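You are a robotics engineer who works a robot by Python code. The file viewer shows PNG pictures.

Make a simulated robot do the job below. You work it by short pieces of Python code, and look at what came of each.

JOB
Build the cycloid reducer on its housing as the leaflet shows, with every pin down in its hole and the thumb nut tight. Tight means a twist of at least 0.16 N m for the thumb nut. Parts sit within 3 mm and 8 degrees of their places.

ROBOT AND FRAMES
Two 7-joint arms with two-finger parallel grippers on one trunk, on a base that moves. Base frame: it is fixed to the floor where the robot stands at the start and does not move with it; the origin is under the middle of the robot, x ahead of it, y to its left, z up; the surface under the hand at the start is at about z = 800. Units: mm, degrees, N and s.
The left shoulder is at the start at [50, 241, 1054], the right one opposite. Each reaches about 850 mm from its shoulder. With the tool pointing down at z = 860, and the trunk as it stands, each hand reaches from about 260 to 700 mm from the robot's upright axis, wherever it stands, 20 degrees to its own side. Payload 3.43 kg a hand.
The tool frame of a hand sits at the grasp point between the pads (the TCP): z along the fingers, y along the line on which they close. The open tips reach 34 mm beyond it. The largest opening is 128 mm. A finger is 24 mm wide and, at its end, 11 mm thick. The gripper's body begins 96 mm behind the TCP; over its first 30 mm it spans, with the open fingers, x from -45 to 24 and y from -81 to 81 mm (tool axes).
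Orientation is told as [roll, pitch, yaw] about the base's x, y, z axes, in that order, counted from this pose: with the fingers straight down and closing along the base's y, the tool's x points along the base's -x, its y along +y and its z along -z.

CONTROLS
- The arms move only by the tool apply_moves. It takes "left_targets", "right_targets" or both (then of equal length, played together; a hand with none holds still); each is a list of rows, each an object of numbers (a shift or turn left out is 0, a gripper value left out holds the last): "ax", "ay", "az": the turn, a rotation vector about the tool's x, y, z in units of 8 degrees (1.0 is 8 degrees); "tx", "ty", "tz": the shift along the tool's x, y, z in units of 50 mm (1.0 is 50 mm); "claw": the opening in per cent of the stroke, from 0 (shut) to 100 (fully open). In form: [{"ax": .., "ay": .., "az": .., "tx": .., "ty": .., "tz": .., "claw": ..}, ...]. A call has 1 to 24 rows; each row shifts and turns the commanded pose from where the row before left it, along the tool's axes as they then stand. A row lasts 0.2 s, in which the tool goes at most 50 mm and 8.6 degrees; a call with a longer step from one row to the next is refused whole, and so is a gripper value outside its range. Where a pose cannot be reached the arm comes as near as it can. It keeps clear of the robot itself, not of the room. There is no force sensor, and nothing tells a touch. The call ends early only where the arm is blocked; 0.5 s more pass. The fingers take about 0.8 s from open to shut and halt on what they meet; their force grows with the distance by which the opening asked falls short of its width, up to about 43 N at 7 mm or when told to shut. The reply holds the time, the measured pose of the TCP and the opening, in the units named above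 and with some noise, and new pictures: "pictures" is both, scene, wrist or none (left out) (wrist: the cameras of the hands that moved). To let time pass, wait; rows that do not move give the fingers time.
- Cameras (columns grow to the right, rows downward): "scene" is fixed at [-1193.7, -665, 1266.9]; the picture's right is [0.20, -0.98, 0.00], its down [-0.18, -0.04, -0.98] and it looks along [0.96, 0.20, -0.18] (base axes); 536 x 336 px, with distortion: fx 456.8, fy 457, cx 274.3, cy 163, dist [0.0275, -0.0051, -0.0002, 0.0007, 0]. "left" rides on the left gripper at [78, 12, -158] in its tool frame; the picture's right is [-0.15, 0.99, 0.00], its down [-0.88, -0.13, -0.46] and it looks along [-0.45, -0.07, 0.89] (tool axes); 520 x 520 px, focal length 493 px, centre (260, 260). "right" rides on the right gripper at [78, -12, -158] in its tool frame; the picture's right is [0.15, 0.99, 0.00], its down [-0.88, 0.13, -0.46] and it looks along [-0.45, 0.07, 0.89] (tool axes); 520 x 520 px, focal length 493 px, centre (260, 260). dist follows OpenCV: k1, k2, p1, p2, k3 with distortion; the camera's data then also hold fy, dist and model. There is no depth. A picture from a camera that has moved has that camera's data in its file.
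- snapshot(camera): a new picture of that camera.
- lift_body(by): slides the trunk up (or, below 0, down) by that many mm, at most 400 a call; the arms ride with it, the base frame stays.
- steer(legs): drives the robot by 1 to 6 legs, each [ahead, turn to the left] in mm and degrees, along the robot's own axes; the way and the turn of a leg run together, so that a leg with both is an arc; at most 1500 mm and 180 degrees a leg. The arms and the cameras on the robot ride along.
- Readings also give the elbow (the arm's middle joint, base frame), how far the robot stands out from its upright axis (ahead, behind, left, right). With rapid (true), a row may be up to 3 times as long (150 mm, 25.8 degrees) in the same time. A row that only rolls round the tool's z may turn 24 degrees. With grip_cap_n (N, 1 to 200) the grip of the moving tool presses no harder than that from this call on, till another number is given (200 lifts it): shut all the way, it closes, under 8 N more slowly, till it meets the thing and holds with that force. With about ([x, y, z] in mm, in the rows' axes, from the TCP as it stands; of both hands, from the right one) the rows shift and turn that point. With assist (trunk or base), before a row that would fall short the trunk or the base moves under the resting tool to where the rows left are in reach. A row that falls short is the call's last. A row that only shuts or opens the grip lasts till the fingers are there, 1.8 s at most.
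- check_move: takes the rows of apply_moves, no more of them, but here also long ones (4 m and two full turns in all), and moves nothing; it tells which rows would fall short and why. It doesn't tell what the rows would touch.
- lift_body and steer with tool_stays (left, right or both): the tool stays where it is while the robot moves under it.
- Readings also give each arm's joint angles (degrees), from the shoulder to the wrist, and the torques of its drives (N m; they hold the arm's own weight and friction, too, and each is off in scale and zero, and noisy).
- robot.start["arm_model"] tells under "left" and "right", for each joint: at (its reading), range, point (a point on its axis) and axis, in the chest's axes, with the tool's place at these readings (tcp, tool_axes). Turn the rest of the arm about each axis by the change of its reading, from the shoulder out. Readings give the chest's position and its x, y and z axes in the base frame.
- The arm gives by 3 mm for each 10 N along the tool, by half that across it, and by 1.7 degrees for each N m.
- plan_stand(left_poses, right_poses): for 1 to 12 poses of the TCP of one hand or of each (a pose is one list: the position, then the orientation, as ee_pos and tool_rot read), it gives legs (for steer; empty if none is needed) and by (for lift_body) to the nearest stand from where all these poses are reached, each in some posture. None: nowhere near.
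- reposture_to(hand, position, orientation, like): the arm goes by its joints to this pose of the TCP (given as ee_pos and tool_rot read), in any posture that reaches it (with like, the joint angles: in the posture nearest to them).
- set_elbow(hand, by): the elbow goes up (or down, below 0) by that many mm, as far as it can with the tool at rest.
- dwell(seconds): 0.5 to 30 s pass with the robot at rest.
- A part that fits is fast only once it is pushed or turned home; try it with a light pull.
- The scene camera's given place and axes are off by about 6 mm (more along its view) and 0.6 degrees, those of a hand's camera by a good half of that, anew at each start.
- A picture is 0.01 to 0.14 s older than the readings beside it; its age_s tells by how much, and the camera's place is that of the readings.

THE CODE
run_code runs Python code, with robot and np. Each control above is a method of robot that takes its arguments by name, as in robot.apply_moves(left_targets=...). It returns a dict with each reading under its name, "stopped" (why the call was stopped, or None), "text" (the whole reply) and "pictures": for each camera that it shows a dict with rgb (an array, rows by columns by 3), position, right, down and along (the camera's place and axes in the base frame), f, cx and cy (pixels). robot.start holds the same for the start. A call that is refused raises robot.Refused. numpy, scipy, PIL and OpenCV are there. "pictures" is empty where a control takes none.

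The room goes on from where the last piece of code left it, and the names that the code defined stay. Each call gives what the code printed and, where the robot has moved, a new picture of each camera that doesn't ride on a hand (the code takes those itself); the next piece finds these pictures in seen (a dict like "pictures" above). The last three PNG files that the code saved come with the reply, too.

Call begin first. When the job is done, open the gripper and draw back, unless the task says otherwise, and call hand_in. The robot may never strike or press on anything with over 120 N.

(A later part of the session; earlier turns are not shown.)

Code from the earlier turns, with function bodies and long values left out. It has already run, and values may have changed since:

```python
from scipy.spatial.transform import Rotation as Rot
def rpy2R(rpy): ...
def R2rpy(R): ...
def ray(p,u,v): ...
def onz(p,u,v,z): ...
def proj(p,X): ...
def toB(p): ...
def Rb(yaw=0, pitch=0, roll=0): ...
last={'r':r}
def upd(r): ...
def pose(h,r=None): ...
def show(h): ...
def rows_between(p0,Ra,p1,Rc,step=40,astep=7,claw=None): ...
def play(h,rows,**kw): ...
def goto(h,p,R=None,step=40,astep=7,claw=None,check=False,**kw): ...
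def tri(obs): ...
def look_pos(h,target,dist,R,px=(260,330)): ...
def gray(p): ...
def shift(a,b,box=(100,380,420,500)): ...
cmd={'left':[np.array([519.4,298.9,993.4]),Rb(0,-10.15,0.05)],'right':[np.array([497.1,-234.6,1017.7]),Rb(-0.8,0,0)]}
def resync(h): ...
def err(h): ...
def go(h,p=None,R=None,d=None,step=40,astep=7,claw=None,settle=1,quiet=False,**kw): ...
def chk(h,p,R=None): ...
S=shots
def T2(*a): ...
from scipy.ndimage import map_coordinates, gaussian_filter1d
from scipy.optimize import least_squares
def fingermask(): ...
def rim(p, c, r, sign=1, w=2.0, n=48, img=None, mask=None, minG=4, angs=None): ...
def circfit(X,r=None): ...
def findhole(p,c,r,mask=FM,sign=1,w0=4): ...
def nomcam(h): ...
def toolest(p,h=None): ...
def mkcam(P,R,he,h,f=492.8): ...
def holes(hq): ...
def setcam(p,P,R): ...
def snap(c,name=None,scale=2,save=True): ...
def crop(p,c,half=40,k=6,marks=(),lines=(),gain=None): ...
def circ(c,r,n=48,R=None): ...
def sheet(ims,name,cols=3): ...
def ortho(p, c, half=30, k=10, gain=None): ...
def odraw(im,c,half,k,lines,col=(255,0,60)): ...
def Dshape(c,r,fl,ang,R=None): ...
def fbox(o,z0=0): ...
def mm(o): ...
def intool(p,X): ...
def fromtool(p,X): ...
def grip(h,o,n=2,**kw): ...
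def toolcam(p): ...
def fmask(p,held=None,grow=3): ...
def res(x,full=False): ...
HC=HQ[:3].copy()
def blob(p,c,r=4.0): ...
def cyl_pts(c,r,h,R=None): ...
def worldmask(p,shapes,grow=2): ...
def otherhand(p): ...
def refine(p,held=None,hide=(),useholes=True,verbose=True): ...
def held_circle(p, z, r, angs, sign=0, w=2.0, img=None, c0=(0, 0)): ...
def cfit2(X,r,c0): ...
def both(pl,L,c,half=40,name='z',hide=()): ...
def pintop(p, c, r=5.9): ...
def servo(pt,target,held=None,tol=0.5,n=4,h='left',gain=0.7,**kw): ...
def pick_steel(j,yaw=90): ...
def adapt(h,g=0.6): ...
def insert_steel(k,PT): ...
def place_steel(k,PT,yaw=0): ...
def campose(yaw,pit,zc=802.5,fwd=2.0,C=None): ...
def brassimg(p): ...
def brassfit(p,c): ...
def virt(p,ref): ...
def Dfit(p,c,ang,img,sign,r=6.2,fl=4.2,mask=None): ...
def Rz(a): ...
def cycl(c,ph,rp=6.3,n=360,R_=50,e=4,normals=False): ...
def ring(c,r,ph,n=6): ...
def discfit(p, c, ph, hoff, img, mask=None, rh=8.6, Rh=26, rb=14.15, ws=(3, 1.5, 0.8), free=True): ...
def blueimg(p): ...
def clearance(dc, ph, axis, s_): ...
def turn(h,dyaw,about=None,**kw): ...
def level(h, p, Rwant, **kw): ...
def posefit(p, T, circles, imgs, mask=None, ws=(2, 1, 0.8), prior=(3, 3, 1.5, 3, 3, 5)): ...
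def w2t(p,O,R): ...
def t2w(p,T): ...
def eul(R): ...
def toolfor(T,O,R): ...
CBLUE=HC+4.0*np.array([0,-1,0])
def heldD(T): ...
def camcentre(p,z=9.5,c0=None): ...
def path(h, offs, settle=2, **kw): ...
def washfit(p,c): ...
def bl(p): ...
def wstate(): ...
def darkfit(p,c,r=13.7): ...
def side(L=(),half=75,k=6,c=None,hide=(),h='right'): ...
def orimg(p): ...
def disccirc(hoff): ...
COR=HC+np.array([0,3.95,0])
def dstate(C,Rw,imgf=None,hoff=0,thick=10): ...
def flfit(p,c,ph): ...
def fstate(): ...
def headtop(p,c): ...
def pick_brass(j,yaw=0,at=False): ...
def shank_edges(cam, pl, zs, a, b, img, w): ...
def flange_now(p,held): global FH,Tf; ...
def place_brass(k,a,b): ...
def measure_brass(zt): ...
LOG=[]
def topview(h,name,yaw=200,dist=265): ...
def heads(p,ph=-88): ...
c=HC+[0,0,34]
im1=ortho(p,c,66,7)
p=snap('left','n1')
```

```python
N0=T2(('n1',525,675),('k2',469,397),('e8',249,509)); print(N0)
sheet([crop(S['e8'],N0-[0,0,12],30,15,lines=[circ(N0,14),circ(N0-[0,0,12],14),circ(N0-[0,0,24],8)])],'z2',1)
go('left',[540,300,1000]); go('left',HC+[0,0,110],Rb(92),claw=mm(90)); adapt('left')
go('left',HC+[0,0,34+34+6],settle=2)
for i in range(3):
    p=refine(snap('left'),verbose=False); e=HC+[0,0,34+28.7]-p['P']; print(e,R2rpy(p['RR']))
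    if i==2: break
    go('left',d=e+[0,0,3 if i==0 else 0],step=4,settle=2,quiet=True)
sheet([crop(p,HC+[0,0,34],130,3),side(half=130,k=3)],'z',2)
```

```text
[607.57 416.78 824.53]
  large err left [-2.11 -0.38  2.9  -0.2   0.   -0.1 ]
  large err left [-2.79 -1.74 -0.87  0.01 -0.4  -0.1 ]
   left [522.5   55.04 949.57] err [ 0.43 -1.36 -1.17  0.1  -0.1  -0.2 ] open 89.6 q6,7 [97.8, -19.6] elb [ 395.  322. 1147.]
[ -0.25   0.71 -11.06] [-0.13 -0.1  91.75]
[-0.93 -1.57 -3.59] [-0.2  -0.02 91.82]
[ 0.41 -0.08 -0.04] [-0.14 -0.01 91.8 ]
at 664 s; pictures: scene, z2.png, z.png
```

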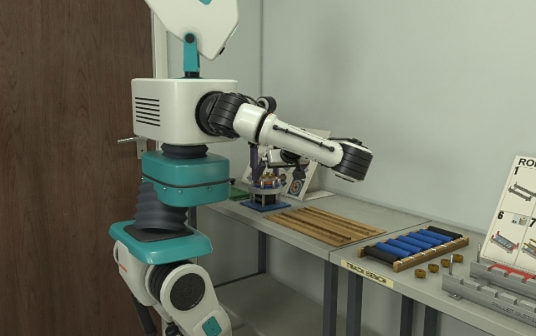

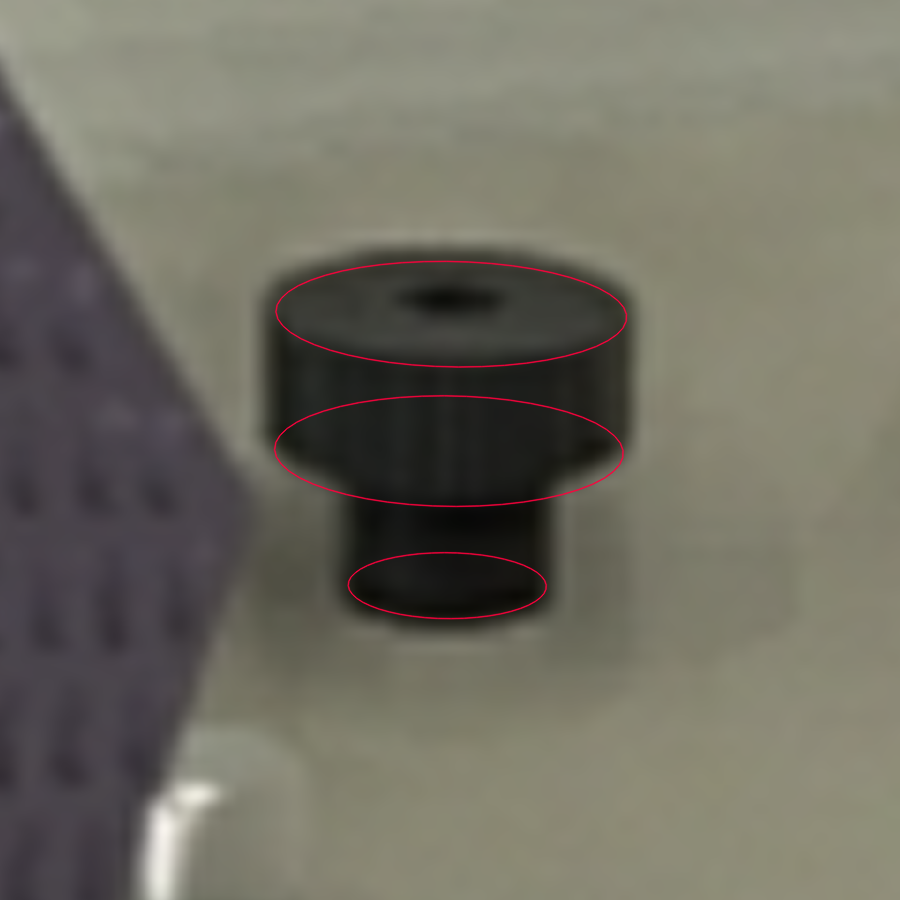

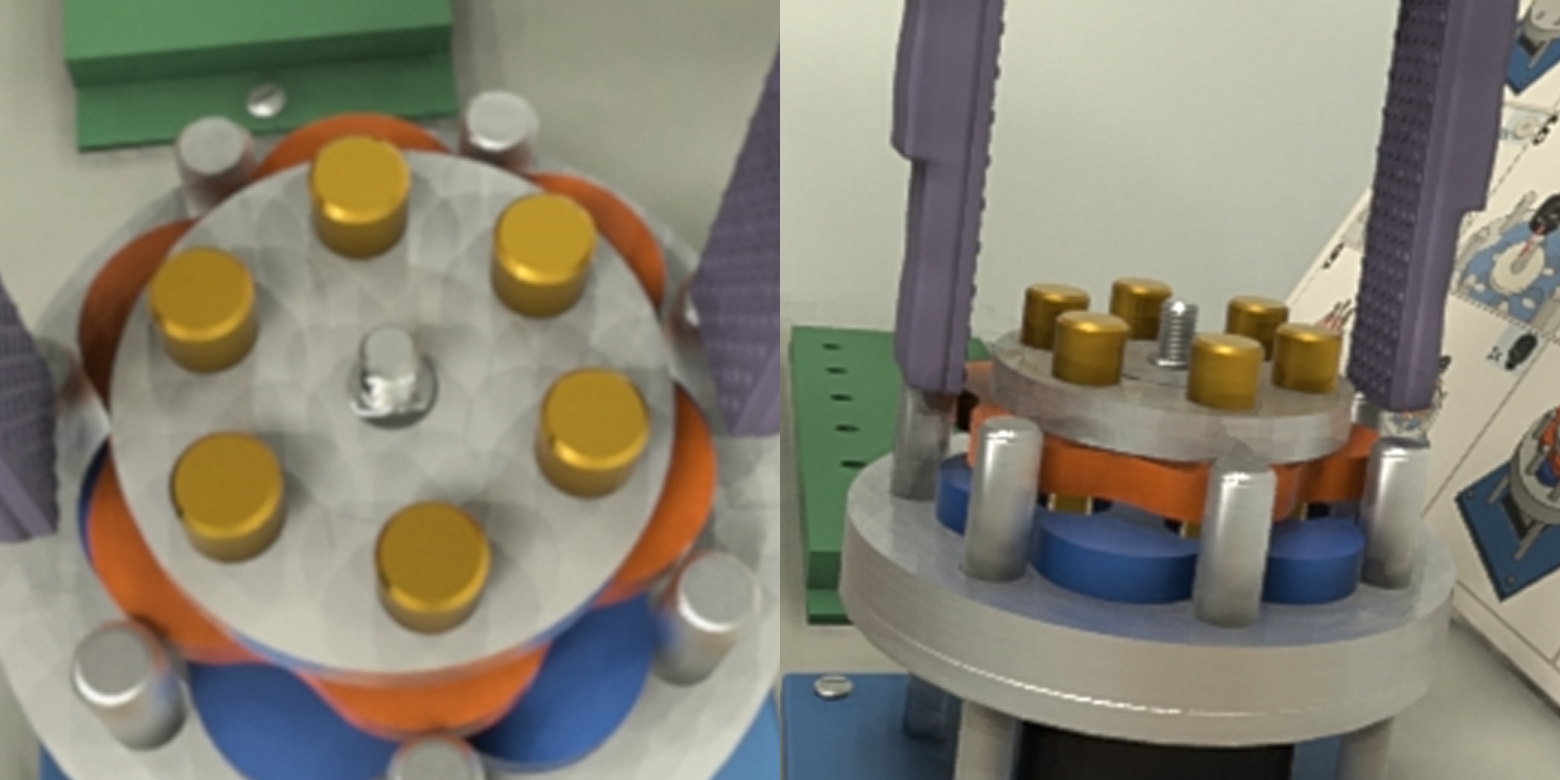

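```python
go('left',d=[0.3,0,0.4],quiet=True)
print(grip('left',0,n=4,grip_cap_n=10))
turn('left',-3.8,astep=1.5,settle=2); grip('left',90); go('left',d=[0,0,40],step=10,quiet=True)
p=topview('left','top4',yaw=180,dist=275); print(*heads(p,-90),sep='\n'); print(p['position']-HC)
sheet([ortho(p,HC+[0,0,34],66,7)],'z',1)
```

```text
75.7
   left [521.63  54.18 938.32] err [ 0.39  0.42  0.28 -0.01 -0.2  -0.1 ] open 75.7 q6,7 [96.6, -23.6] elb [ 395.  326. 1140.]
   left [512.14  51.53 994.61] err [ 1.16  1.42  0.29 -0.09 -0.1  -0.04] open 127.5 q6,7 [99.4, 80.8] elb [ 382.  341. 1148.]
   refine left [-0.35 -0.67 -0.08 -0.05  0.02  0.02] [142, 13, 17, 17, 22] med 0.21
[[  0.64 -26.7 ]
 [ 23.97 -13.33]
 [ 23.76  13.62]
 [  0.58  27.12]
 [-22.66  13.57]
 [-22.76 -13.24]]
[ 1.37  0.93 -0.17 -1.22 -0.92  0.18]
[26.71 27.43 27.38 27.12 26.42 26.33]
[  7.01  -9.59 293.74]
at 674 s; pictures: scene, z.png
```

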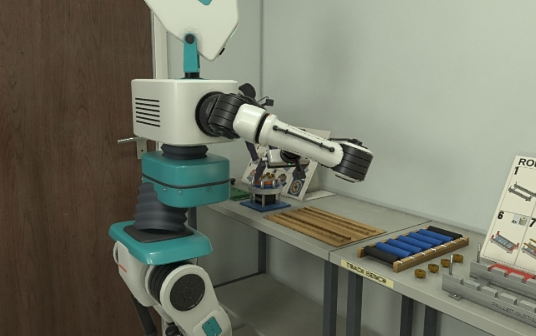

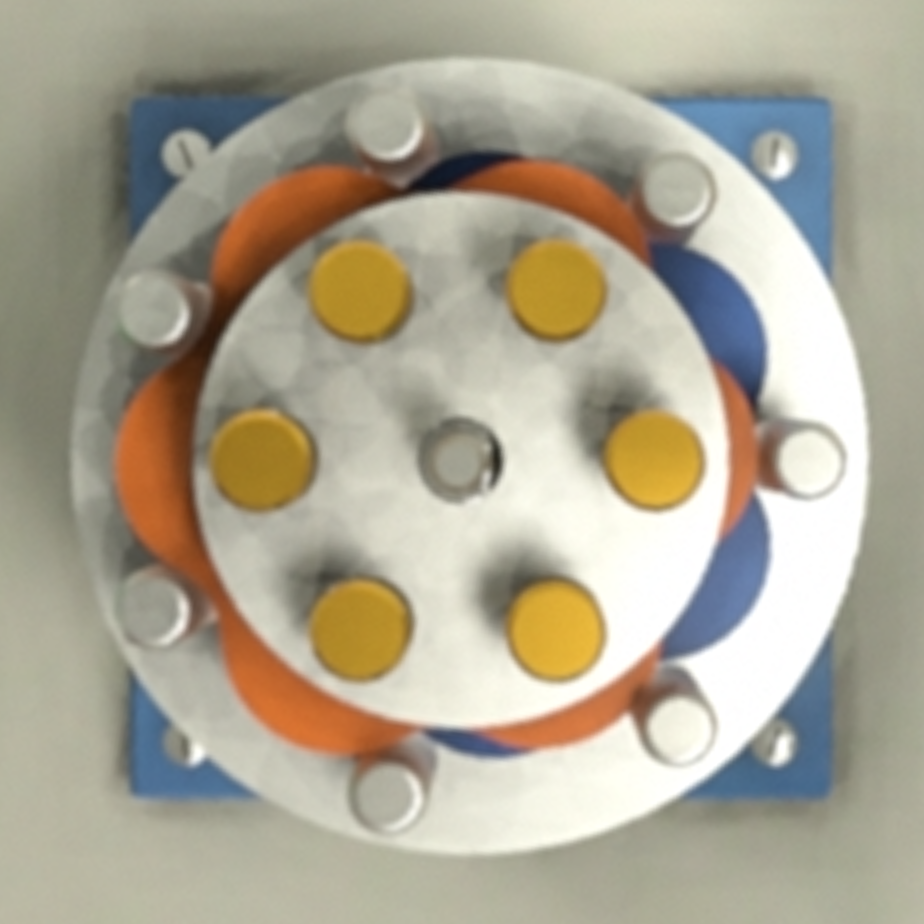

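```python
def nutfit(p,c):
    c=np.array(c,float); d=p['position']-c; a=np.degrees(np.arctan2(d[1],d[0]))
    for w in(4,1.5,1): X=rim(p,c,14.8,1,w,angs=a+180+np.arange(-95,96,4),mask=fmask(p,grow=1),minG=6); c,r_,e=circfit(X) if w<4 else cfit2(X,14.8,c)
    c2=c.copy()
    for w in(1.5,1): X=rim(p,c2,4,1,w,n=32,minG=2); c2,r2,e2=circfit(X)
    return c,r_,c2,r2
N0=np.array([607.6,416.8,825.8])
go('left',[540,300,1000],Rb(90),claw=mm(46),astep=8); adapt('left'); go('left',[607,416,930],Rb(90)); adapt('left'); go('left',[607.6,416.8,872],step=15,settle=2)
G=np.array([0,0.25,34-10.0]); R=Rb(90)
for i in range(4):
    p=snap('left'); f=nutfit(p,N0); assert np.linalg.norm(f[2]-N0)<4
    c=(f[0]+f[2])/2; e=c-p['RR']@G-p['P']; print(f,'err',e,R2rpy(p['RR']))
    if i==3 or (i>=2 and np.linalg.norm(e[:2])<0.5): break
    go('left',d=e+[0,0,8 if i==0 else 0],R=R@p['RR'].T@cmd['left'][1] if i==0 else None,step=6,settle=2,quiet=True)
TN=intool(p,c); print(TN)
print(grip('left',0,grip_cap_n=20)); go('left',d=[0,0,30],step=8,settle=2); p=snap('left','a')
```

```text
left [ 540.  300. 1000.] err [-0.23  1.88  1.3  -0.3  -0.1   0.  ] open 85.7 q6,7 [103.1, -60.0] elb [ 276.  432. 1168.]
   left [607. 416. 930.] err [ 1.14 -0.62 -0.1  -0.1   0.1  -0.2 ] open 55.6 q6,7 [93.5, -87.2] elb [ 307.  408. 1151.]
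   left [607.6 416.8 872. ] err [ 1.2  -1.12 -0.2   0.    0.   -0.2 ] open 46.8 q6,7 [86.3, -88.1] elb [ 308.  409. 1132.]
(array([607.02, 415.46, 825.8 ]), np.float64(14.635364706213421), array([607.02, 415.4 , 825.8 ]), np.float64(4.181825140829334)) err [ -1.92  -1.12 -22.3 ] [-0.04 -0.05 89.78]
  large err left [ 2.7   0.04 -0.8   0.15 -0.04 -0.42]
(array([607.93, 415.65, 825.8 ]), np.float64(14.574315250112774), array([607.94, 415.61, 825.8 ]), np.float64(4.1754838657143445)) err [ 0.04 -0.71 -7.27] [ 0.   -0.05 89.74]
  large err left [ 1.86  0.46  2.17  0.15  0.06 -0.42]
(array([607.34, 417.34, 825.8 ]), np.float64(14.835484583589775), array([607.29, 417.42, 825.8 ]), np.float64(4.215179212067245)) err [ 0.22  1.57 -1.91] [ 0.05 -0.1  89.78]
  large err left [ 2.06 -2.07  0.48  0.05  0.06 -0.42]
(array([607.71, 414.9 , 825.8 ]), np.float64(14.672606453522109), array([607.67, 414.88, 825.8 ]), np.float64(4.193580434111962)) err [ 0.36 -0.15  1.16] [ 0.06  0.01 89.77]
[ 0.15 -0.11 22.84]
28.9
   left [605.93 416.53 878.52] err [ 1.35 -0.31  0.58  0.15 -0.04 -0.22] open 28.9 q6,7 [87.3, -87.5] elb [ 306.  410. 1134.]
at 687 s; pictures: scene, a.png
```

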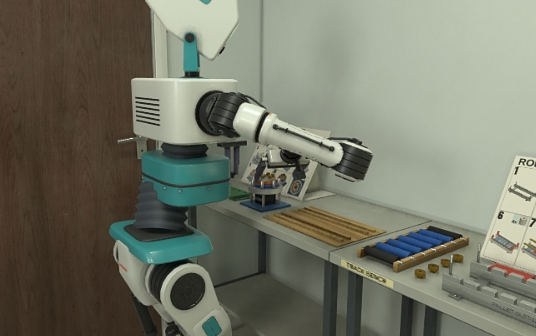

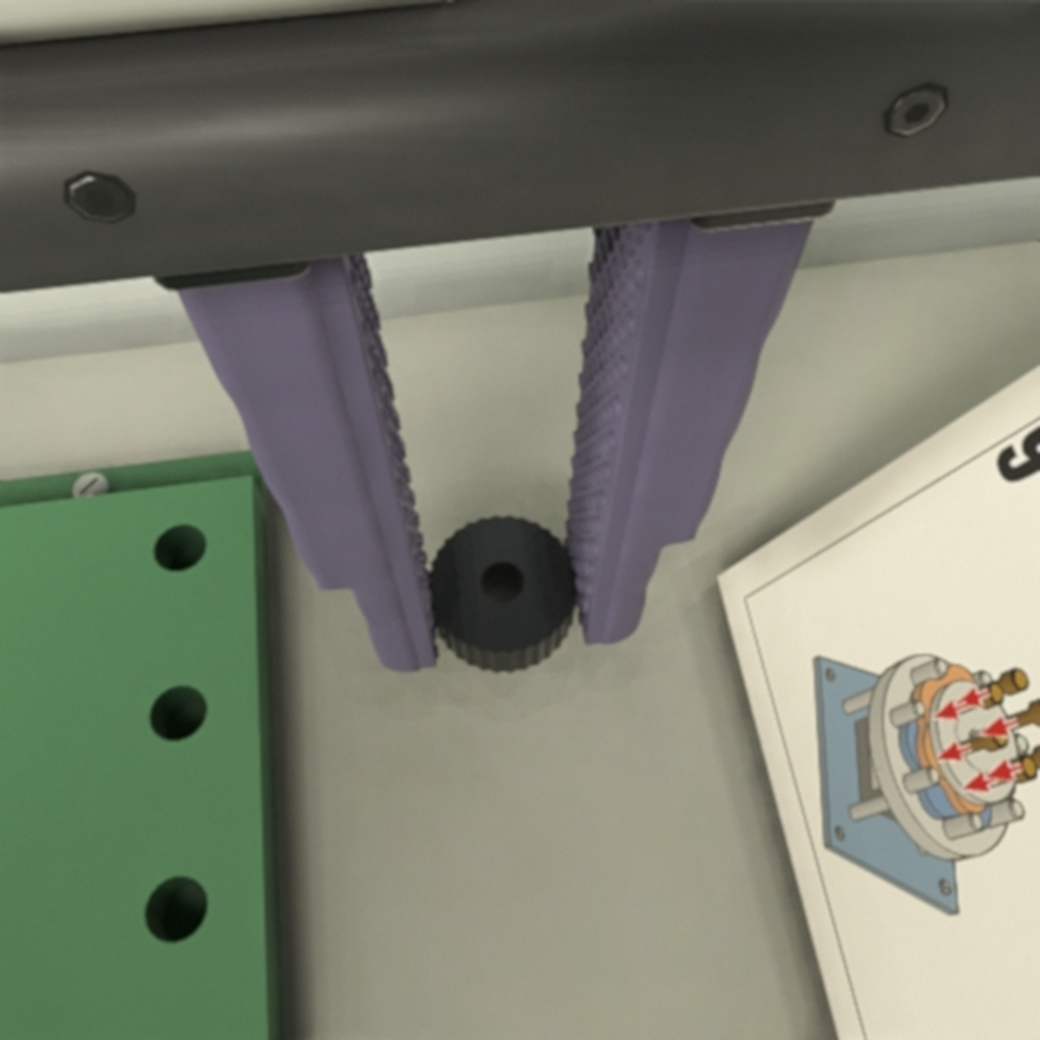

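```python
f=nutfit(toolcam(p),[0,0.2,23]) if False else None
go('left',d=[0,0,110]); go('left',HC+[0,0,47+49+20],Rb(90)); adapt('left')
def nut_side(pl,pr,nb):
    # boss edges and bottom from the side picture
    g=gray(pr); out=[]; X0=fromtool(pl,nb); n=np.cross([0,0,1.],X0-pr['position']); n/=np.linalg.norm(n)
    for dz in np.arange(2,9,1.0):
        ed=[]
        for sg in(-1,1):
            ss=sg*np.arange(6,11.5,0.05); uv=proj(pr,X0+[0,0,dz]+np.outer(ss,n)); d=gaussian_filter1d(map_coordinates(g,[uv[:,1],uv[:,0]],order=3,prefilter=False),3,order=1); ed.append(ss[np.argmax(d)])
        out.append([np.mean(ed),ed[1]-ed[0]])
    out=np.array(out); off,wd=np.median(out,0)
    h_=X0-pr['position']; h_[2]=0; h_/=np.linalg.norm(h_)
    ss=np.arange(-4,4,0.05); uv=proj(pr,X0+off*n-h_*(wd/2-0.5)+np.outer(ss,[0,0,-1])); d=gaussian_filter1d(map_coordinates(g,[uv[:,1],uv[:,0]],order=3,prefilter=False),3,order=1)
    return pl['RR'].T@n,off,wd,ss[np.argmax(d)]
NB=np.array([0,0.2,48.5]); HELD=[cyl_pts([0,0,22],15.5,27)]; ims=[]; M_=[]
for yaw in(70,160,250):
    go('left',HC+[0,0,47+49+9],Rb(yaw),astep=8.3,settle=2)
    pl=refine(snap('left'),held=HELD,verbose=False); pr=refine(snap('right'),hide=[fromtool(pl,HELD[0])],verbose=False)
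    m=nut_side(pl,pr,NB); print(m,fromtool(pl,NB)-HC); M_.append(m)
    ims.append(crop(pr,fromtool(pl,NB),45,6,lines=[fromtool(pl,circ(NB,8.5)),circ(HC+[0,0,47],3.3)]))
sheet(ims,'z',3)
A=np.array([m[0][:2] for m in M_]); sol=np.linalg.lstsq(A,[m[1] for m in M_],rcond=None)[0]; print(sol,np.mean([m[3] for m in M_]))
```

```text
left [605.93 416.53 988.52] err [ 0.69 -1.53  0.38  0.05 -0.04 -0.22] open 28.9 q6,7 [100.8, -86.9] elb [ 309.  409. 1175.]
   left [522.5   55.04 991.57] err [-0.85 -0.48  0.53  0.    0.    0.  ] open 28.9 q6,7 [100.8, -20.9] elb [ 397.  323. 1171.]
   left [522.5   55.04 980.57] err [ 0.14 -0.56 -0.17  0.03  0.09 -0.1 ] open 28.9 q6,7 [99.8, -41.6] elb [ 396.  323. 1167.]
(array([0.05, 1.  , 0.  ]), np.float64(0.04999999999999982), np.float64(17.49999999999998), np.float64(0.799999999999983)) [ 0.72  1.56 55.83]
   left [522.5   55.04 980.57] err [ 0.88  0.73 -0.77  0.    0.   -0.1 ] open 28.9 q6,7 [100.8, 48.4] elb [ 398.  320. 1163.]
(array([-1.  ,  0.05, -0.  ]), np.float64(-0.4999999999999982), np.float64(17.44999999999998), np.float64(0.34999999999998455)) [ 0.6   0.88 55.32]
   left [522.5   55.04 980.57] err [ 0.53 -1.01 -0.47  0.09 -0.03 -0.2 ] open 28.9 q6,7 [101.5, 138.4] elb [ 396.  320. 1156.]
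(array([-0.06, -1.  , -0.  ]), np.float64(0.024999999999999467), np.float64(17.44999999999998), np.float64(0.09999999999998543)) [-0.09 -0.14 55.44]
[ 0.5  -0.01] 0.416666666666651
at 697 s; pictures: scene, z.png
```

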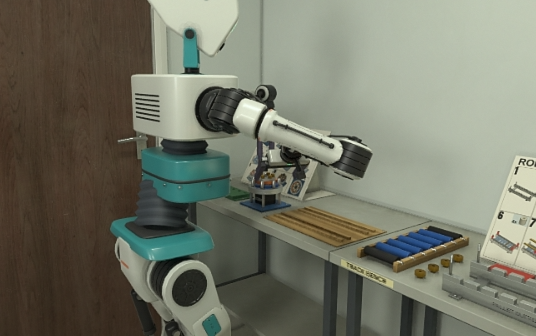

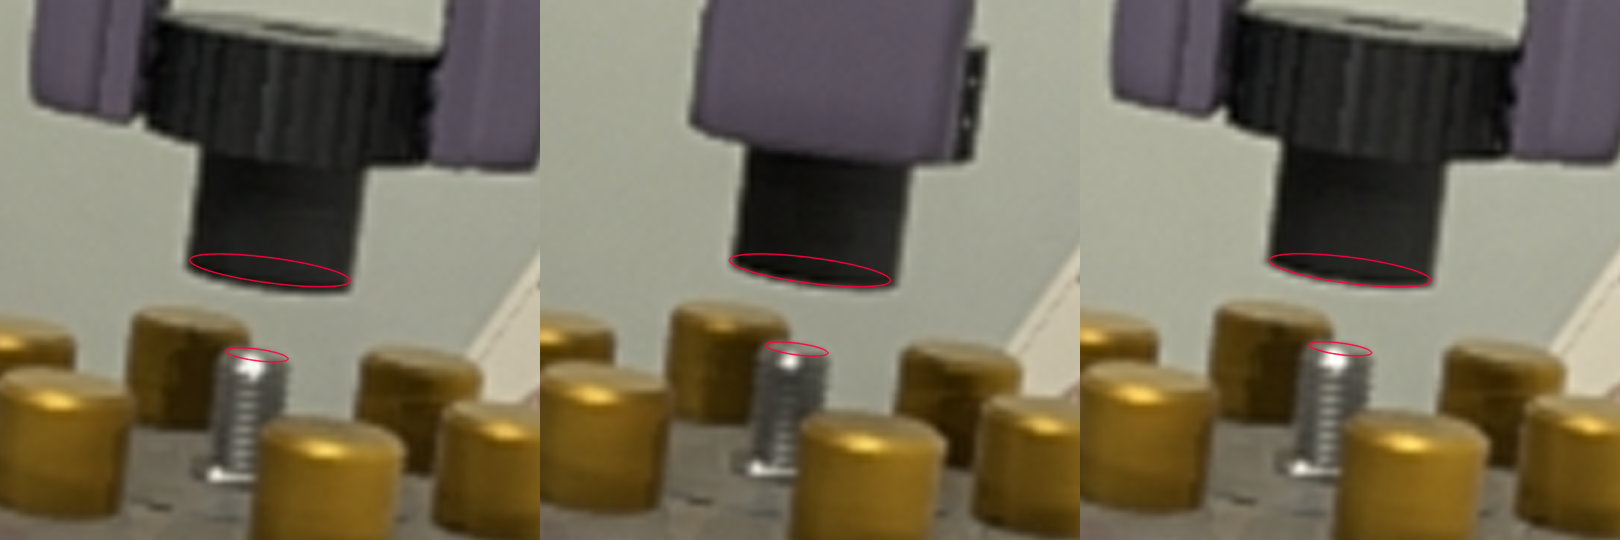

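```python
NB=np.array([0.5,0.2,48.9])
go('left',R=Rb(265),settle=2); adapt('left')
p,X,e=servo(NB,HC,HELD,n=1); go('left',d=e+[0,0,HC[2]+49.5-X[2]],step=3,settle=2,quiet=True)
p,X,e=servo(NB,HC,HELD,tol=0.4,n=6); dz0=p['P'][2]-cmd['left'][0][2]
def nstate(tag=''):
    p=refine(snap('left'),held=HELD,verbose=False); X=fromtool(p,NB); e=HC-X; e[2]=0; push=p['P'][2]-cmd['left'][0][2]-dz0
    r=last['r']; yawerr=eul(p['RR']@cmd['left'][1].T)[2]
    print(tag,'err',e[:2],'bottom',round(X[2]-HC[2],2),'push',round(push,2),'yaw lag',round(yawerr,2),'q7',r['left_joint angles'][6],'tau',r['left_joint torques'][6],'open',r['left_opening'])
    return p,X,e,push
for i in range(5):
    go('left',d=e*0.4+[0,0,-3.5 if i==0 else -2],step=1.5,settle=2,quiet=True); p,X,e,push=nstate()
    if push>1.4: break
sheet([side([circ(X,8.7)],half=50,k=8,c=HC+[0,0,52])],'z',1)
```

```text
left [522.5   55.04 980.57] err [ 1.01 -0.34  0.33  0.09 -0.11 -0.1 ] open 28.9 q6,7 [101.8, 153.4] elb [ 394.  321. 1157.]
   servo 0 err [-0.9   0.01] height 55.7
   servo 0 err [-0.44 -0.75] height 48.76
   servo 1 err [-0.51 -0.79] height 48.98
   servo 2 err [0.09 0.18] height 48.75
 err [0.29 0.75] bottom 46.53 push 1.28 yaw lag -0.25 q7 153.6 tau 0.18 open 28.8
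 err [0.64 0.26] bottom 43.52 push 0.27 yaw lag -0.26 q7 153.4 tau 0.16 open 28.8
 err [ 0.09 -0.35] bottom 41.44 push 0.19 yaw lag -0.23 q7 153.2 tau 0.21 open 28.9
 err [-0.15 -0.14] bottom 40.77 push 1.52 yaw lag -0.24 q7 153.2 tau 0.14 open 28.8
at 704 s; pictures: scene, z.png
```

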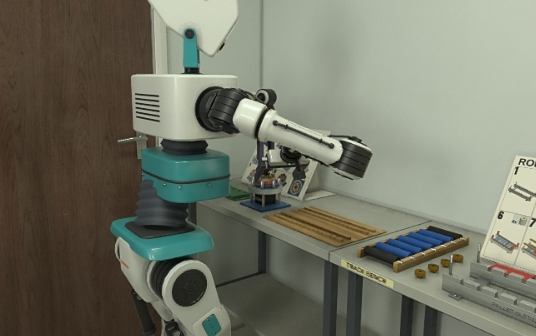

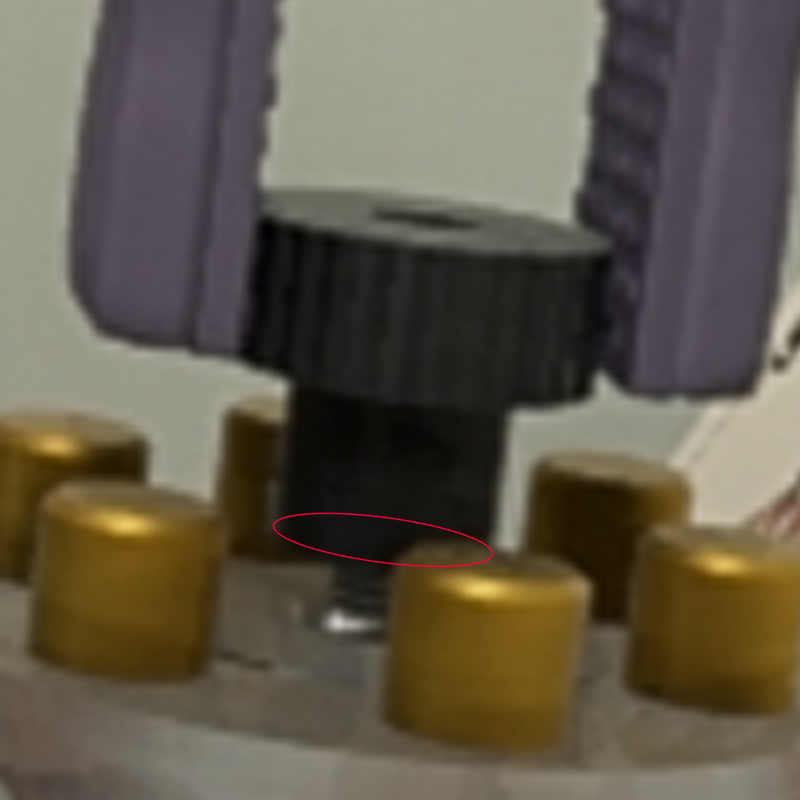

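```python
def screw(deg,dz,e=(0,0,0),astep=8,settle=2,**kw):
    # clockwise from above by deg about the nut's axis, sinking dz
    P,R=cmd['left']; n=int(np.ceil(abs(deg)/astep)); c=P+R@NB; rows=[]; P0,Ra=P,R
    for i in range(1,n+1):
        Rn=Rz(-deg*i/n)@R; Pn=c+(np.array(e)+[0,0,-dz])*i/n-Rn@NB
        rows+=rows_between(P0,Ra,Pn,Rn,50,8.5); P0,Ra=Pn,Rn
    r=play('left',rows+[{}]*settle,**kw); cmd['left']=[P0,Ra]
    if r.get('stopped') or 'out of reach' in r['text']: raise RuntimeError(r['text'])
    return r
print(grip('left',0,grip_cap_n=12))
for i in range(4):
    screw(78,0.3+0.4*(1.3-push),e*0.5); p,X,e,push=nstate(i)
sheet([side([circ(X,8.7)],half=50,k=8,c=HC+[0,0,52])],'z',1)
```

```text
28.9
0 err [-0.26 -0.17] bottom 40.34 push 1.3 yaw lag -0.46 q7 75.3 tau 0.12 open 28.9
1 err [-0.09  0.1 ] bottom 40.38 push 1.64 yaw lag -0.34 q7 -2.7 tau 0.09 open 28.9
2 err [-0.18  0.05] bottom 40.11 push 1.54 yaw lag -0.09 q7 -80.5 tau 0.1 open 28.9
3 err [-0.13  0.23] bottom 39.46 push 1.09 yaw lag -0.31 q7 -158.7 tau 0.22 open 28.9
at 715 s; pictures: scene, z.png
```

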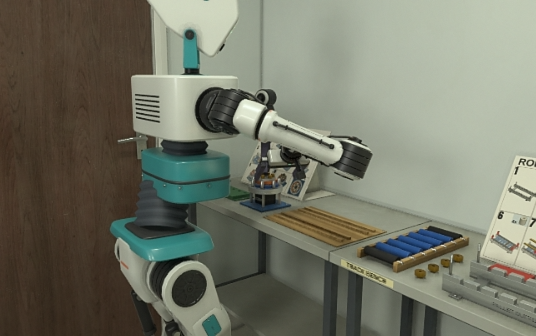

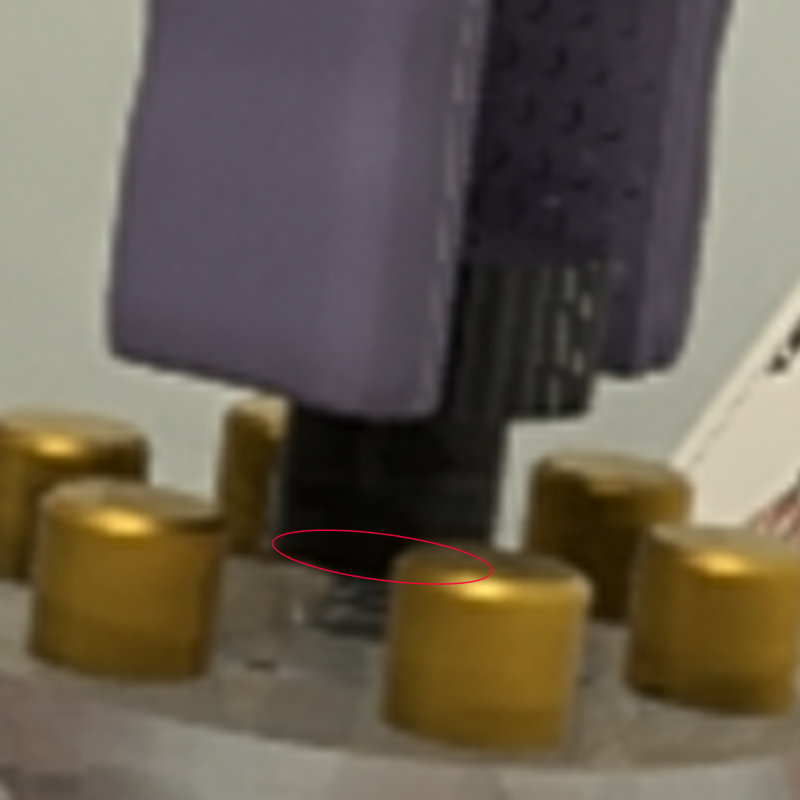

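```python
def rewind(to=265):
    grip('left',43,n=1)
    y=R2rpy(cmd['left'][1])[2]; q7=last['r']['left_joint angles'][6]; deg=153-q7
    n=int(np.ceil(deg/18)); rows=[dict(az=-deg/n/8)]*n
    r=play('left',rows+[{}]*2); cmd['left'][1]=cmd['left'][1]@Rot.from_rotvec([0,0,-np.radians(deg)]).as_matrix()
    assert not r.get('stopped') and 'out of reach' not in r['text'], r['text']
def nut_top(pr):
    # height of the head's lower rim from the side picture, compared with a reference picture
    g=gray(pr); n=np.cross([0,0,1.],HC-pr['position']); n/=np.linalg.norm(n); h_=HC-pr['position']; h_[2]=0; h_/=np.linalg.norm(h_)
    zs=np.arange(56,72,0.05); out=[]
    for lat in(-4,-2,0,2,4):
        X=HC+lat*n+h_*np.sqrt(14.6**2-lat**2)+np.outer(zs,[0,0,1]); uv=proj(pr,X)
        d=gaussian_filter1d(map_coordinates(g,[uv[:,1],uv[:,0]],order=3,prefilter=False),4,order=1); out.append(zs[np.argmax(d)])
    return np.median(out)
NB=np.array([0.0,0.2,48.9]); ims=[]
def regrip(zb,cap=12):
    global dz0
    for i in range(4):
        p=refine(snap('left'),held=HELD,verbose=False); X=fromtool(p,NB); e=HC+[0,0,zb]-X
        if np.linalg.norm(e[:2])<0.6 and abs(e[2])<0.9 or i==3: break
        go('left',d=e*0.8,settle=2,quiet=True)
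    dz0=p['P'][2]-cmd['left'][0][2]
    pr=refine(snap('right'),hide=[fromtool(p,HELD[0])],verbose=False); zt=nut_top(pr)
    ims.append(crop(pr,HC+[0,0,48],45,5)); o=grip('left',0,n=3,grip_cap_n=cap); print('regrip err',e,'nut top',round(zt,2),'open',o); return zt
zb=X[2]-HC[2]
for s_ in range(2):
    rewind(); regrip(zb+0.3); p,X,e,push=nstate('start')
    for i in range(4):
        screw(78,0.3+0.4*(0.3-push),e*0.5); p,X,e,push=nstate(i)
    zb-=1.2
sheet(ims,'z',4)
```

```text
regrip err [-0.37  0.46  0.4 ] nut top 61.4 open 29.7
start err [-0.01  0.43] bottom 39.42 push 0.06 yaw lag -0.15 q7 153.2 tau 0.16 open 29.7
0 err [ 0.26 -0.11] bottom 39.19 push 0.23 yaw lag -0.32 q7 75.0 tau 0.15 open 29.7
1 err [-0.02 -0.2 ] bottom 39.13 push 0.5 yaw lag -0.29 q7 -3.2 tau 0.11 open 29.2
2 err [-0.39 -0.21] bottom 39.0 push 0.59 yaw lag -0.06 q7 -80.7 tau 0.22 open 29.2
3 err [-0.24  0.29] bottom 38.71 push 0.48 yaw lag -0.16 q7 -158.8 tau 0.25 open 29.2
regrip err [ 0.07  0.37 -0.85] nut top 60.15 open 29.1
start err [-0.07  0.5 ] bottom 39.41 push 0.01 yaw lag 0.06 q7 153.0 tau 0.16 open 29.1
0 err [ 0.48 -0.01] bottom 39.25 push 0.26 yaw lag -0.15 q7 74.8 tau 0.23 open 29.1
1 err [ 0.09 -0.52] bottom 39.27 push 0.6 yaw lag -0.04 q7 -3.1 tau 0.08 open 29.1
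2 err [-0.63 -0.3 ] bottom 39.25 push 0.76 yaw lag -0.4 q7 -81.3 tau 0.24 open 29.1
3 err [-0.51  0.51] bottom 38.74 push 0.37 yaw lag -0.27 q7 -159.1 tau 0.22 open 29.1
at 751 s; pictures: scene, z.png
```

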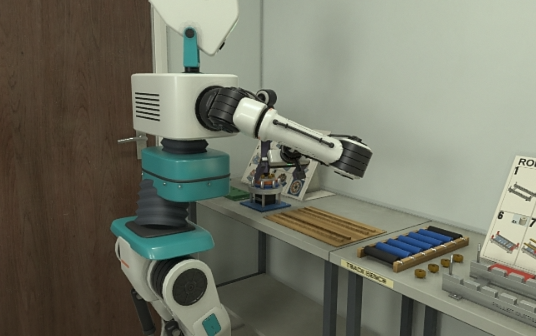

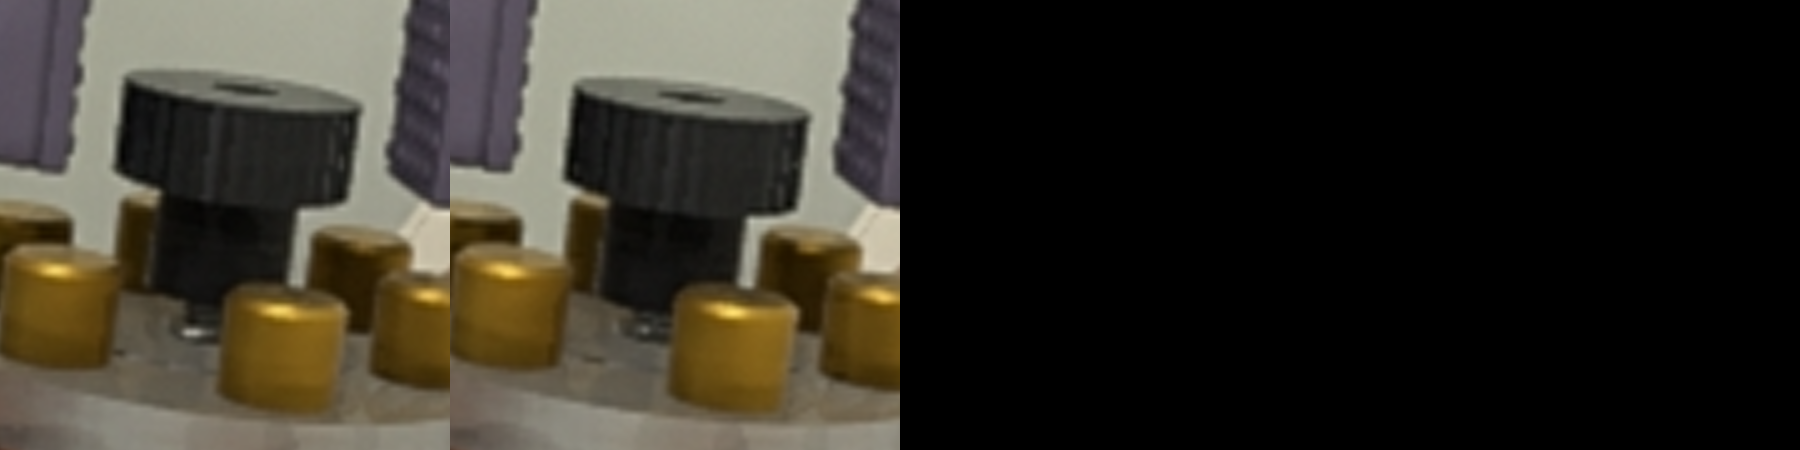

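```python
def tau(n=8):
    v=[upd(robot.dwell(seconds=0.5))['left_joint torques'][6] for i in range(n)]; return round(float(np.mean(v)),3),round(float(np.std(v)/np.sqrt(n)),3)
print('free, holding',tau(12))
ims=[]
rewind(); print('open',tau(12)); zt=regrip(37.2); p,X,e,push=nstate('start')
for i in range(4):
    screw(78,0.33+0.4*(0.3-push),e*0.5); p,X,e,push=nstate(i); print('   ',tau(6))
rewind(); zt=regrip(36.0); p,X,e,push=nstate('start')
sheet(ims,'z',2)
```

```text
free, holding (0.178, 0.003)
open (0.147, 0.006)
  large err left [ 0.3   1.41  2.69  0.19 -0.12 -0.3 ]
regrip err [ 0.26 -0.04 -0.53] nut top 59.0 open 29.2
start err [-0.16  0.28] bottom 37.91 push 0.18 yaw lag -0.35 q7 152.5 tau 0.16 open 29.2
0 err [-0.24 -0.1 ] bottom 37.59 push 0.24 yaw lag -0.16 q7 74.6 tau 0.13 open 28.8
    (0.14, 0.005)
1 err [-0.19  0.22] bottom 37.6 push 0.61 yaw lag -0.46 q7 -3.6 tau 0.13 open 28.8
    (0.158, 0.005)
2 err [-0.05  0.12] bottom 37.42 push 0.63 yaw lag -0.29 q7 -81.5 tau 0.05 open 29.0
    (0.135, 0.007)
3 err [-0.09  0.08] bottom 36.69 push 0.1 yaw lag -0.28 q7 -159.3 tau 0.21 open 28.7
    (0.18, 0.005)
regrip err [-0.02 -0.05 -0.7 ] nut top 57.75 open 29.9
start err [-0.05  0.09] bottom 36.88 push 0.18 yaw lag -0.13 q7 152.8 tau 0.14 open 29.9
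at 802 s; pictures: scene, z.png
```

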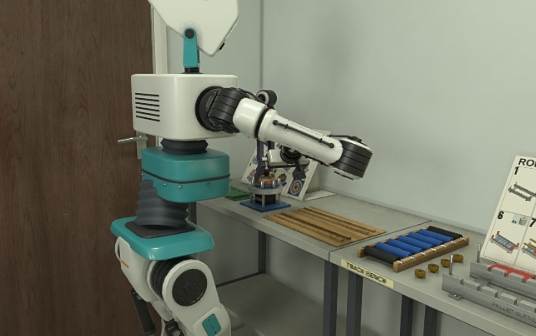

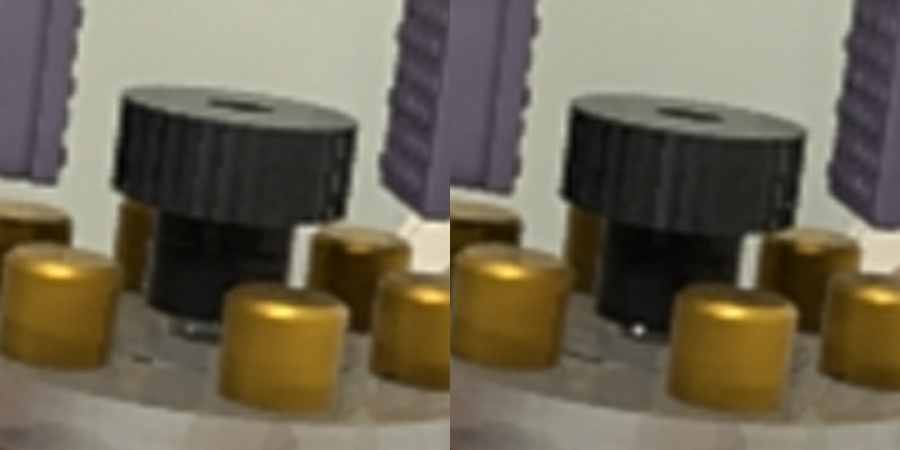

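```python
def creep(stepdeg=24,limit=0.07):
    global p,X,e,push
    while last['r']['left_joint angles'][6]-stepdeg>-165:
        screw(stepdeg,1.45*stepdeg/360,settle=1); t=tau(3); q7=last['r']['left_joint angles'][6]
        print(q7,t,last['r']['left_opening'])
        if abs(t[0]-0.15)>limit: return True
    return False
hit=creep(); p,X,e,push=nstate(); print(hit)
sheet([side(half=45,k=6,c=HC+[0,0,48]),crop(toolcam(p),[0,0,28],45,6,gain=0.6)],'z',2)
```

```text
128.9 (0.153, 0.005) 29.9
104.7 (0.16, 0.005) 29.9
80.7 (0.18, 0.005) 29.9
57.0 (0.2, 0.012) 29.9
33.3 (0.193, 0.003) 29.9
8.5 (0.14, 0.008) 29.7
-15.0 (0.137, 0.005) 29.7
-39.1 (0.093, 0.007) 28.8
-63.0 (0.067, 0.003) 29.6
 err [-1.53 -1.54] bottom 38.27 push 2.44 yaw lag 0.01 q7 -63.0 tau 0.06 open 29.6
True
at 826 s; pictures: scene, z.png
```

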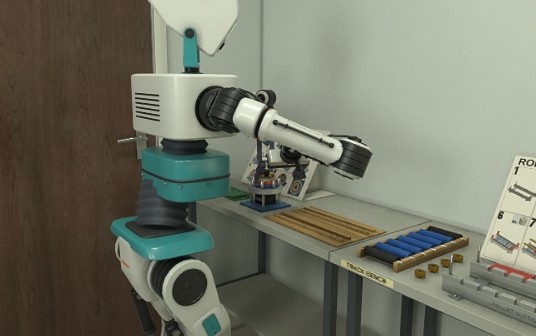

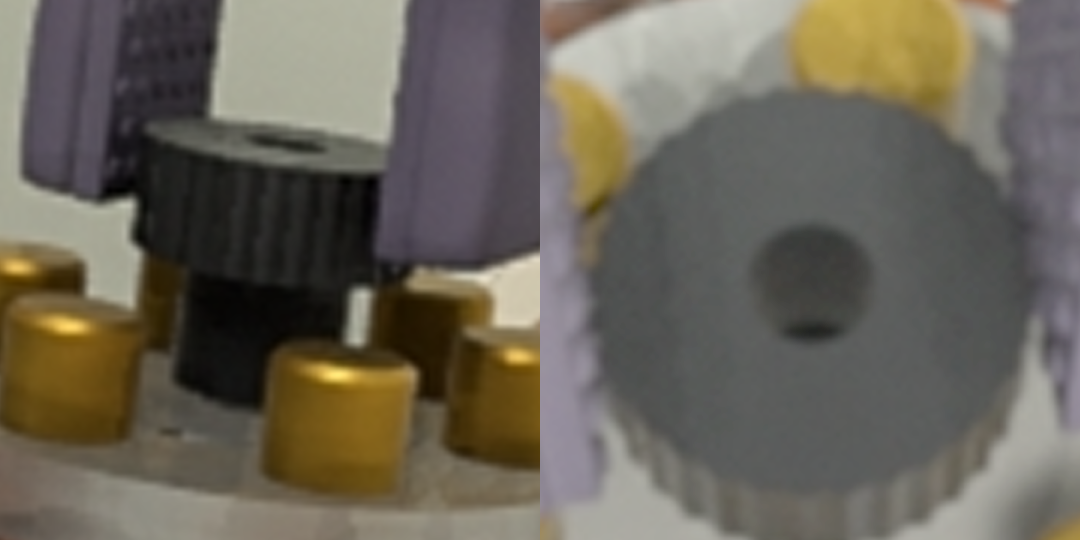

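```python
ims=[]
rewind(); adapt('left',1.0); zt=regrip(35.0,cap=15); p,X,e,push=nstate('start'); print(tau(4))
K=[]
def creep(stepdeg=20,limit=0.07,nmax=20):
    global p,X,e,push
    for i in range(nmax):
        if last['r']['left_joint angles'][6]-stepdeg<-165: break
        screw(stepdeg,1.45*stepdeg/360+0.5*(0.2-push),e*0.6,settle=1); t=tau(3); p,X,e,push=nstate(str(t)); K.append(p)
        if abs(t[0]-0.15)>limit: return True
    return False
hit=creep(); print(hit)
ims+=[side(half=45,k=5,c=HC+[0,0,48])]+[crop(toolcam(q_),[0,0,28],45,5,gain=0.6) for q_ in K[-2:]]
sheet(ims,'z',4)
```

```text
regrip err [-0.03 -0.44 -0.23] nut top 57.0 open 29.4
start err [-0.12 -0.48] bottom 35.16 push -0.08 yaw lag -0.33 q7 152.5 tau 0.16 open 29.4
(0.155, 0.007)
(0.123, 0.003) err [-0.03 -0.1 ] bottom 35.11 push 0.09 yaw lag -0.3 q7 132.6 tau 0.13 open 28.6
(-0.003, 0.01) err [-0.25 -0.3 ] bottom 35.0 push 0.12 yaw lag -0.24 q7 112.8 tau -0.02 open 29.4
True
at 841 s; pictures: scene, z.png
```

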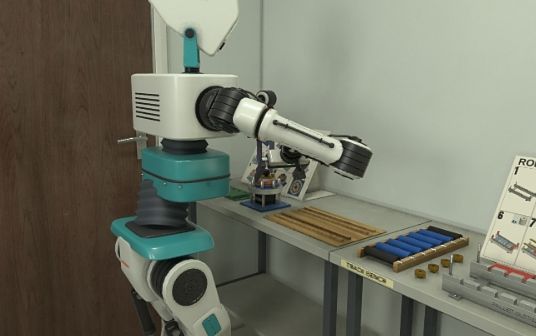

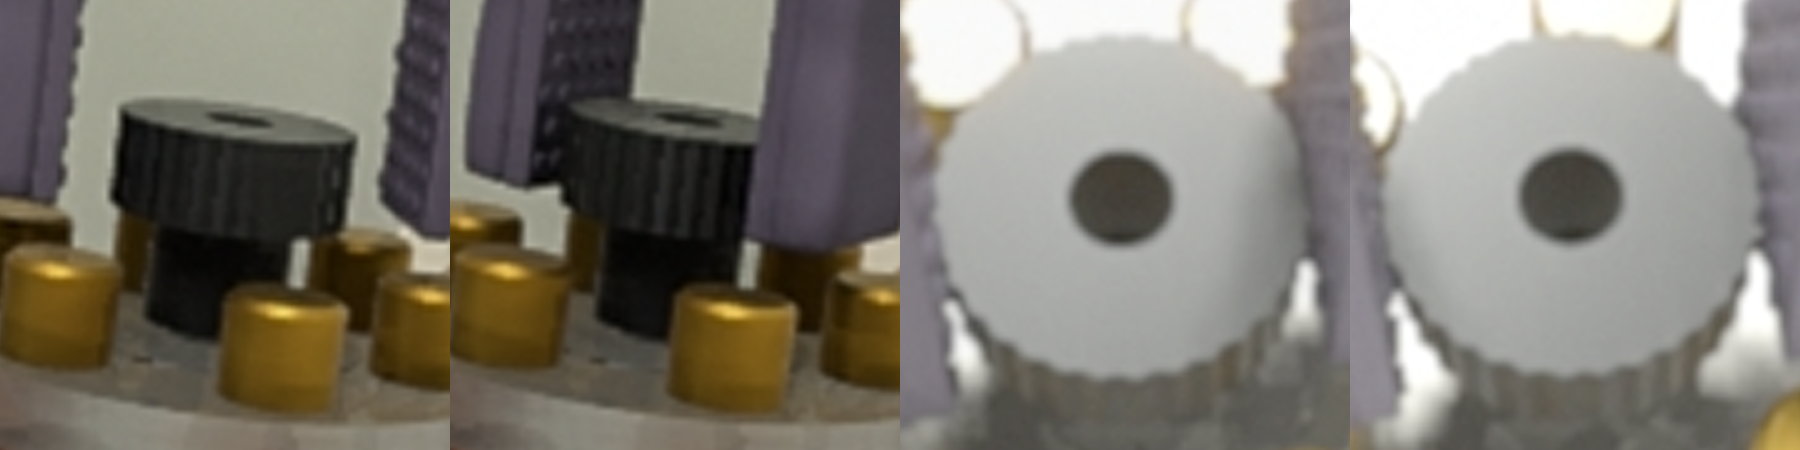

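```python
print(grip('left',0,n=3,grip_cap_n=28),tau(4)); K=[]
for i in range(12):
    screw(4,0.4*(0.1-push),e*0.4,astep=2,settle=1); t=tau(4); p,X,e,push=nstate('twist %.3f'%(0.15-t[0])); K.append(p)
    if 0.15-t[0]>0.29: break
sheet([crop(toolcam(q_),[0,0,28],45,5,gain=0.6) for q_ in K[-4:]],'z',4)
```

```text
29.0 (0.077, 0.008)
twist 0.155 err [-0.39 -0.25] bottom 35.11 push 0.22 yaw lag -0.0 q7 109.0 tau 0.0 open 28.9
twist 0.080 err [0.09 0.04] bottom 35.14 push 0.21 yaw lag -0.07 q7 105.1 tau 0.07 open 29.1
twist 0.055 err [0.78 0.46] bottom 35.11 push 0.14 yaw lag -0.04 q7 100.9 tau 0.08 open 28.7
twist 0.280 err [0.54 0.33] bottom 35.21 push 0.21 yaw lag 0.26 q7 97.4 tau -0.14 open 28.3
twist 0.285 err [0.65 0.24] bottom 35.29 push 0.25 yaw lag 0.49 q7 93.2 tau -0.14 open 28.3
twist 0.350 err [0.54 0.13] bottom 35.34 push 0.24 yaw lag 0.41 q7 89.1 tau -0.19 open 28.3
at 861 s; pictures: scene, z.png
```

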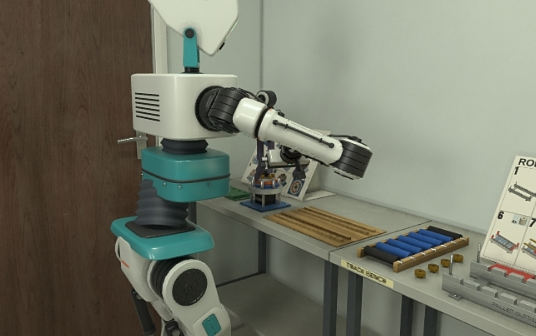

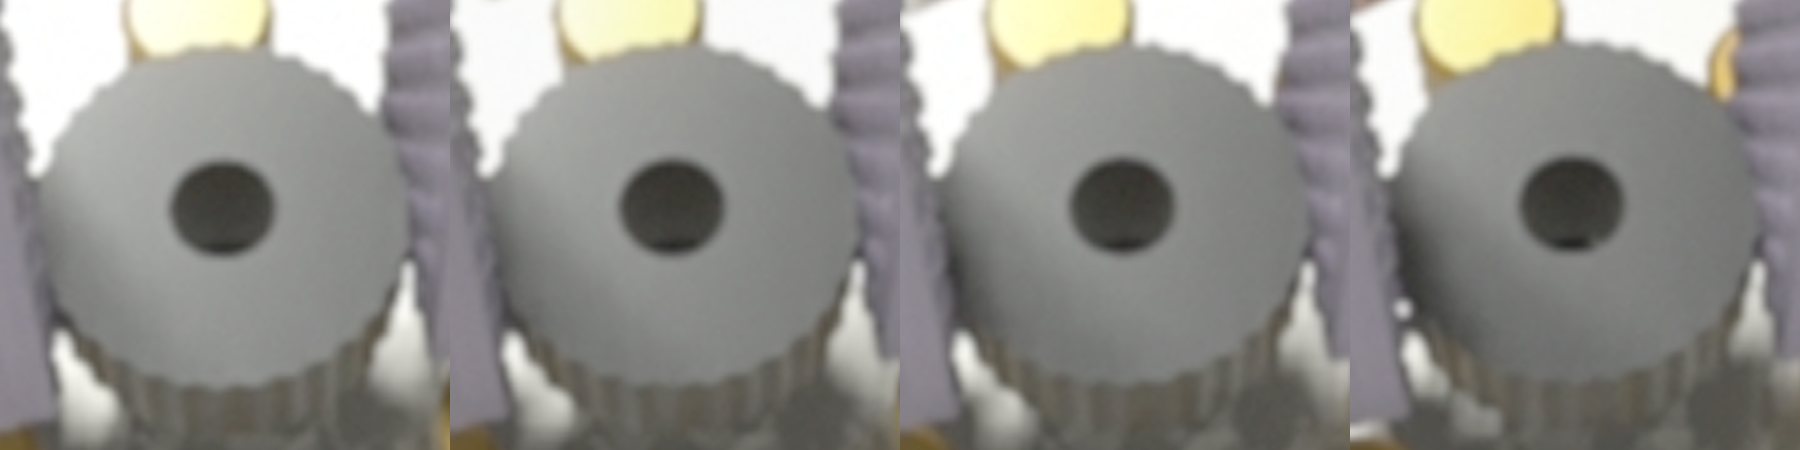

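```python
print('held',tau(6)); grip('left',46,n=3); print('released',tau(6))
go('left',d=[0,0,45],step=10,claw=None); grip('left',128)
EXTRA=[np.vstack([cycl(CBLUE,-90,n=72),cycl(COR+[0,0,24],0,n=72),circ(HC+[0,0,34],38.5),circ(HC+[0,0,46],35),circ(HC+[0,0,61],15)])]
p=topview('left','top5',yaw=180,dist=290); print(*heads(p,-90),sep='\n'); print(p['position']-HC)
pr=refine(snap('right')); print('nut top',nut_top(pr))
c=HC+[0,0,24]
sheet([odraw(ortho(p,c,66,7),c,66,7,[cycl(COR+[0,0,24],0)]),crop(pr,HC+[0,0,26],115,4)],'z',2)
L=[circ(HC+[0,0,34],8.7),circ(HC+[0,0,60],14.7)]
sheet([crop(pr,HC+[0,0,44],45,10),crop(pr,HC+[0,0,44],45,10,lines=L)],'z2',2)
```

```text
held (-0.16, 0.009)
released (0.158, 0.005)
   left [ 522.93   55.96 1004.39] err [ 1.19 -0.6   1.01  0.07 -0.19 -0.1 ] open 45.6 q6,7 [102.1, 89.2] elb [ 395.  321. 1177.]
  large err left [-2.54 -1.02  0.72  0.19 -0.4  -0.33]
   refine left [ 0.02  0.37  0.26  0.01 -0.01  0.01] [143, 13, 24, 13, 24] med 0.17
[[  0.59 -26.87]
 [ 24.1  -13.32]
 [ 23.75  13.75]
 [  0.59  27.21]
 [-22.85  13.72]
 [-22.95 -13.36]]
[ 1.26  1.07  0.06 -1.23 -0.99  0.21]
[26.88 27.54 27.44 27.21 26.65 26.55]
[  4.36 -13.38 308.95]
   refine right [-0.23 -0.4  -0.08 -0.03  0.    0.02] [38, 24, 14, 24] med 0.25
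nut top 56.99999999999994
at 873 s; pictures: scene, z.png, z2.png
```

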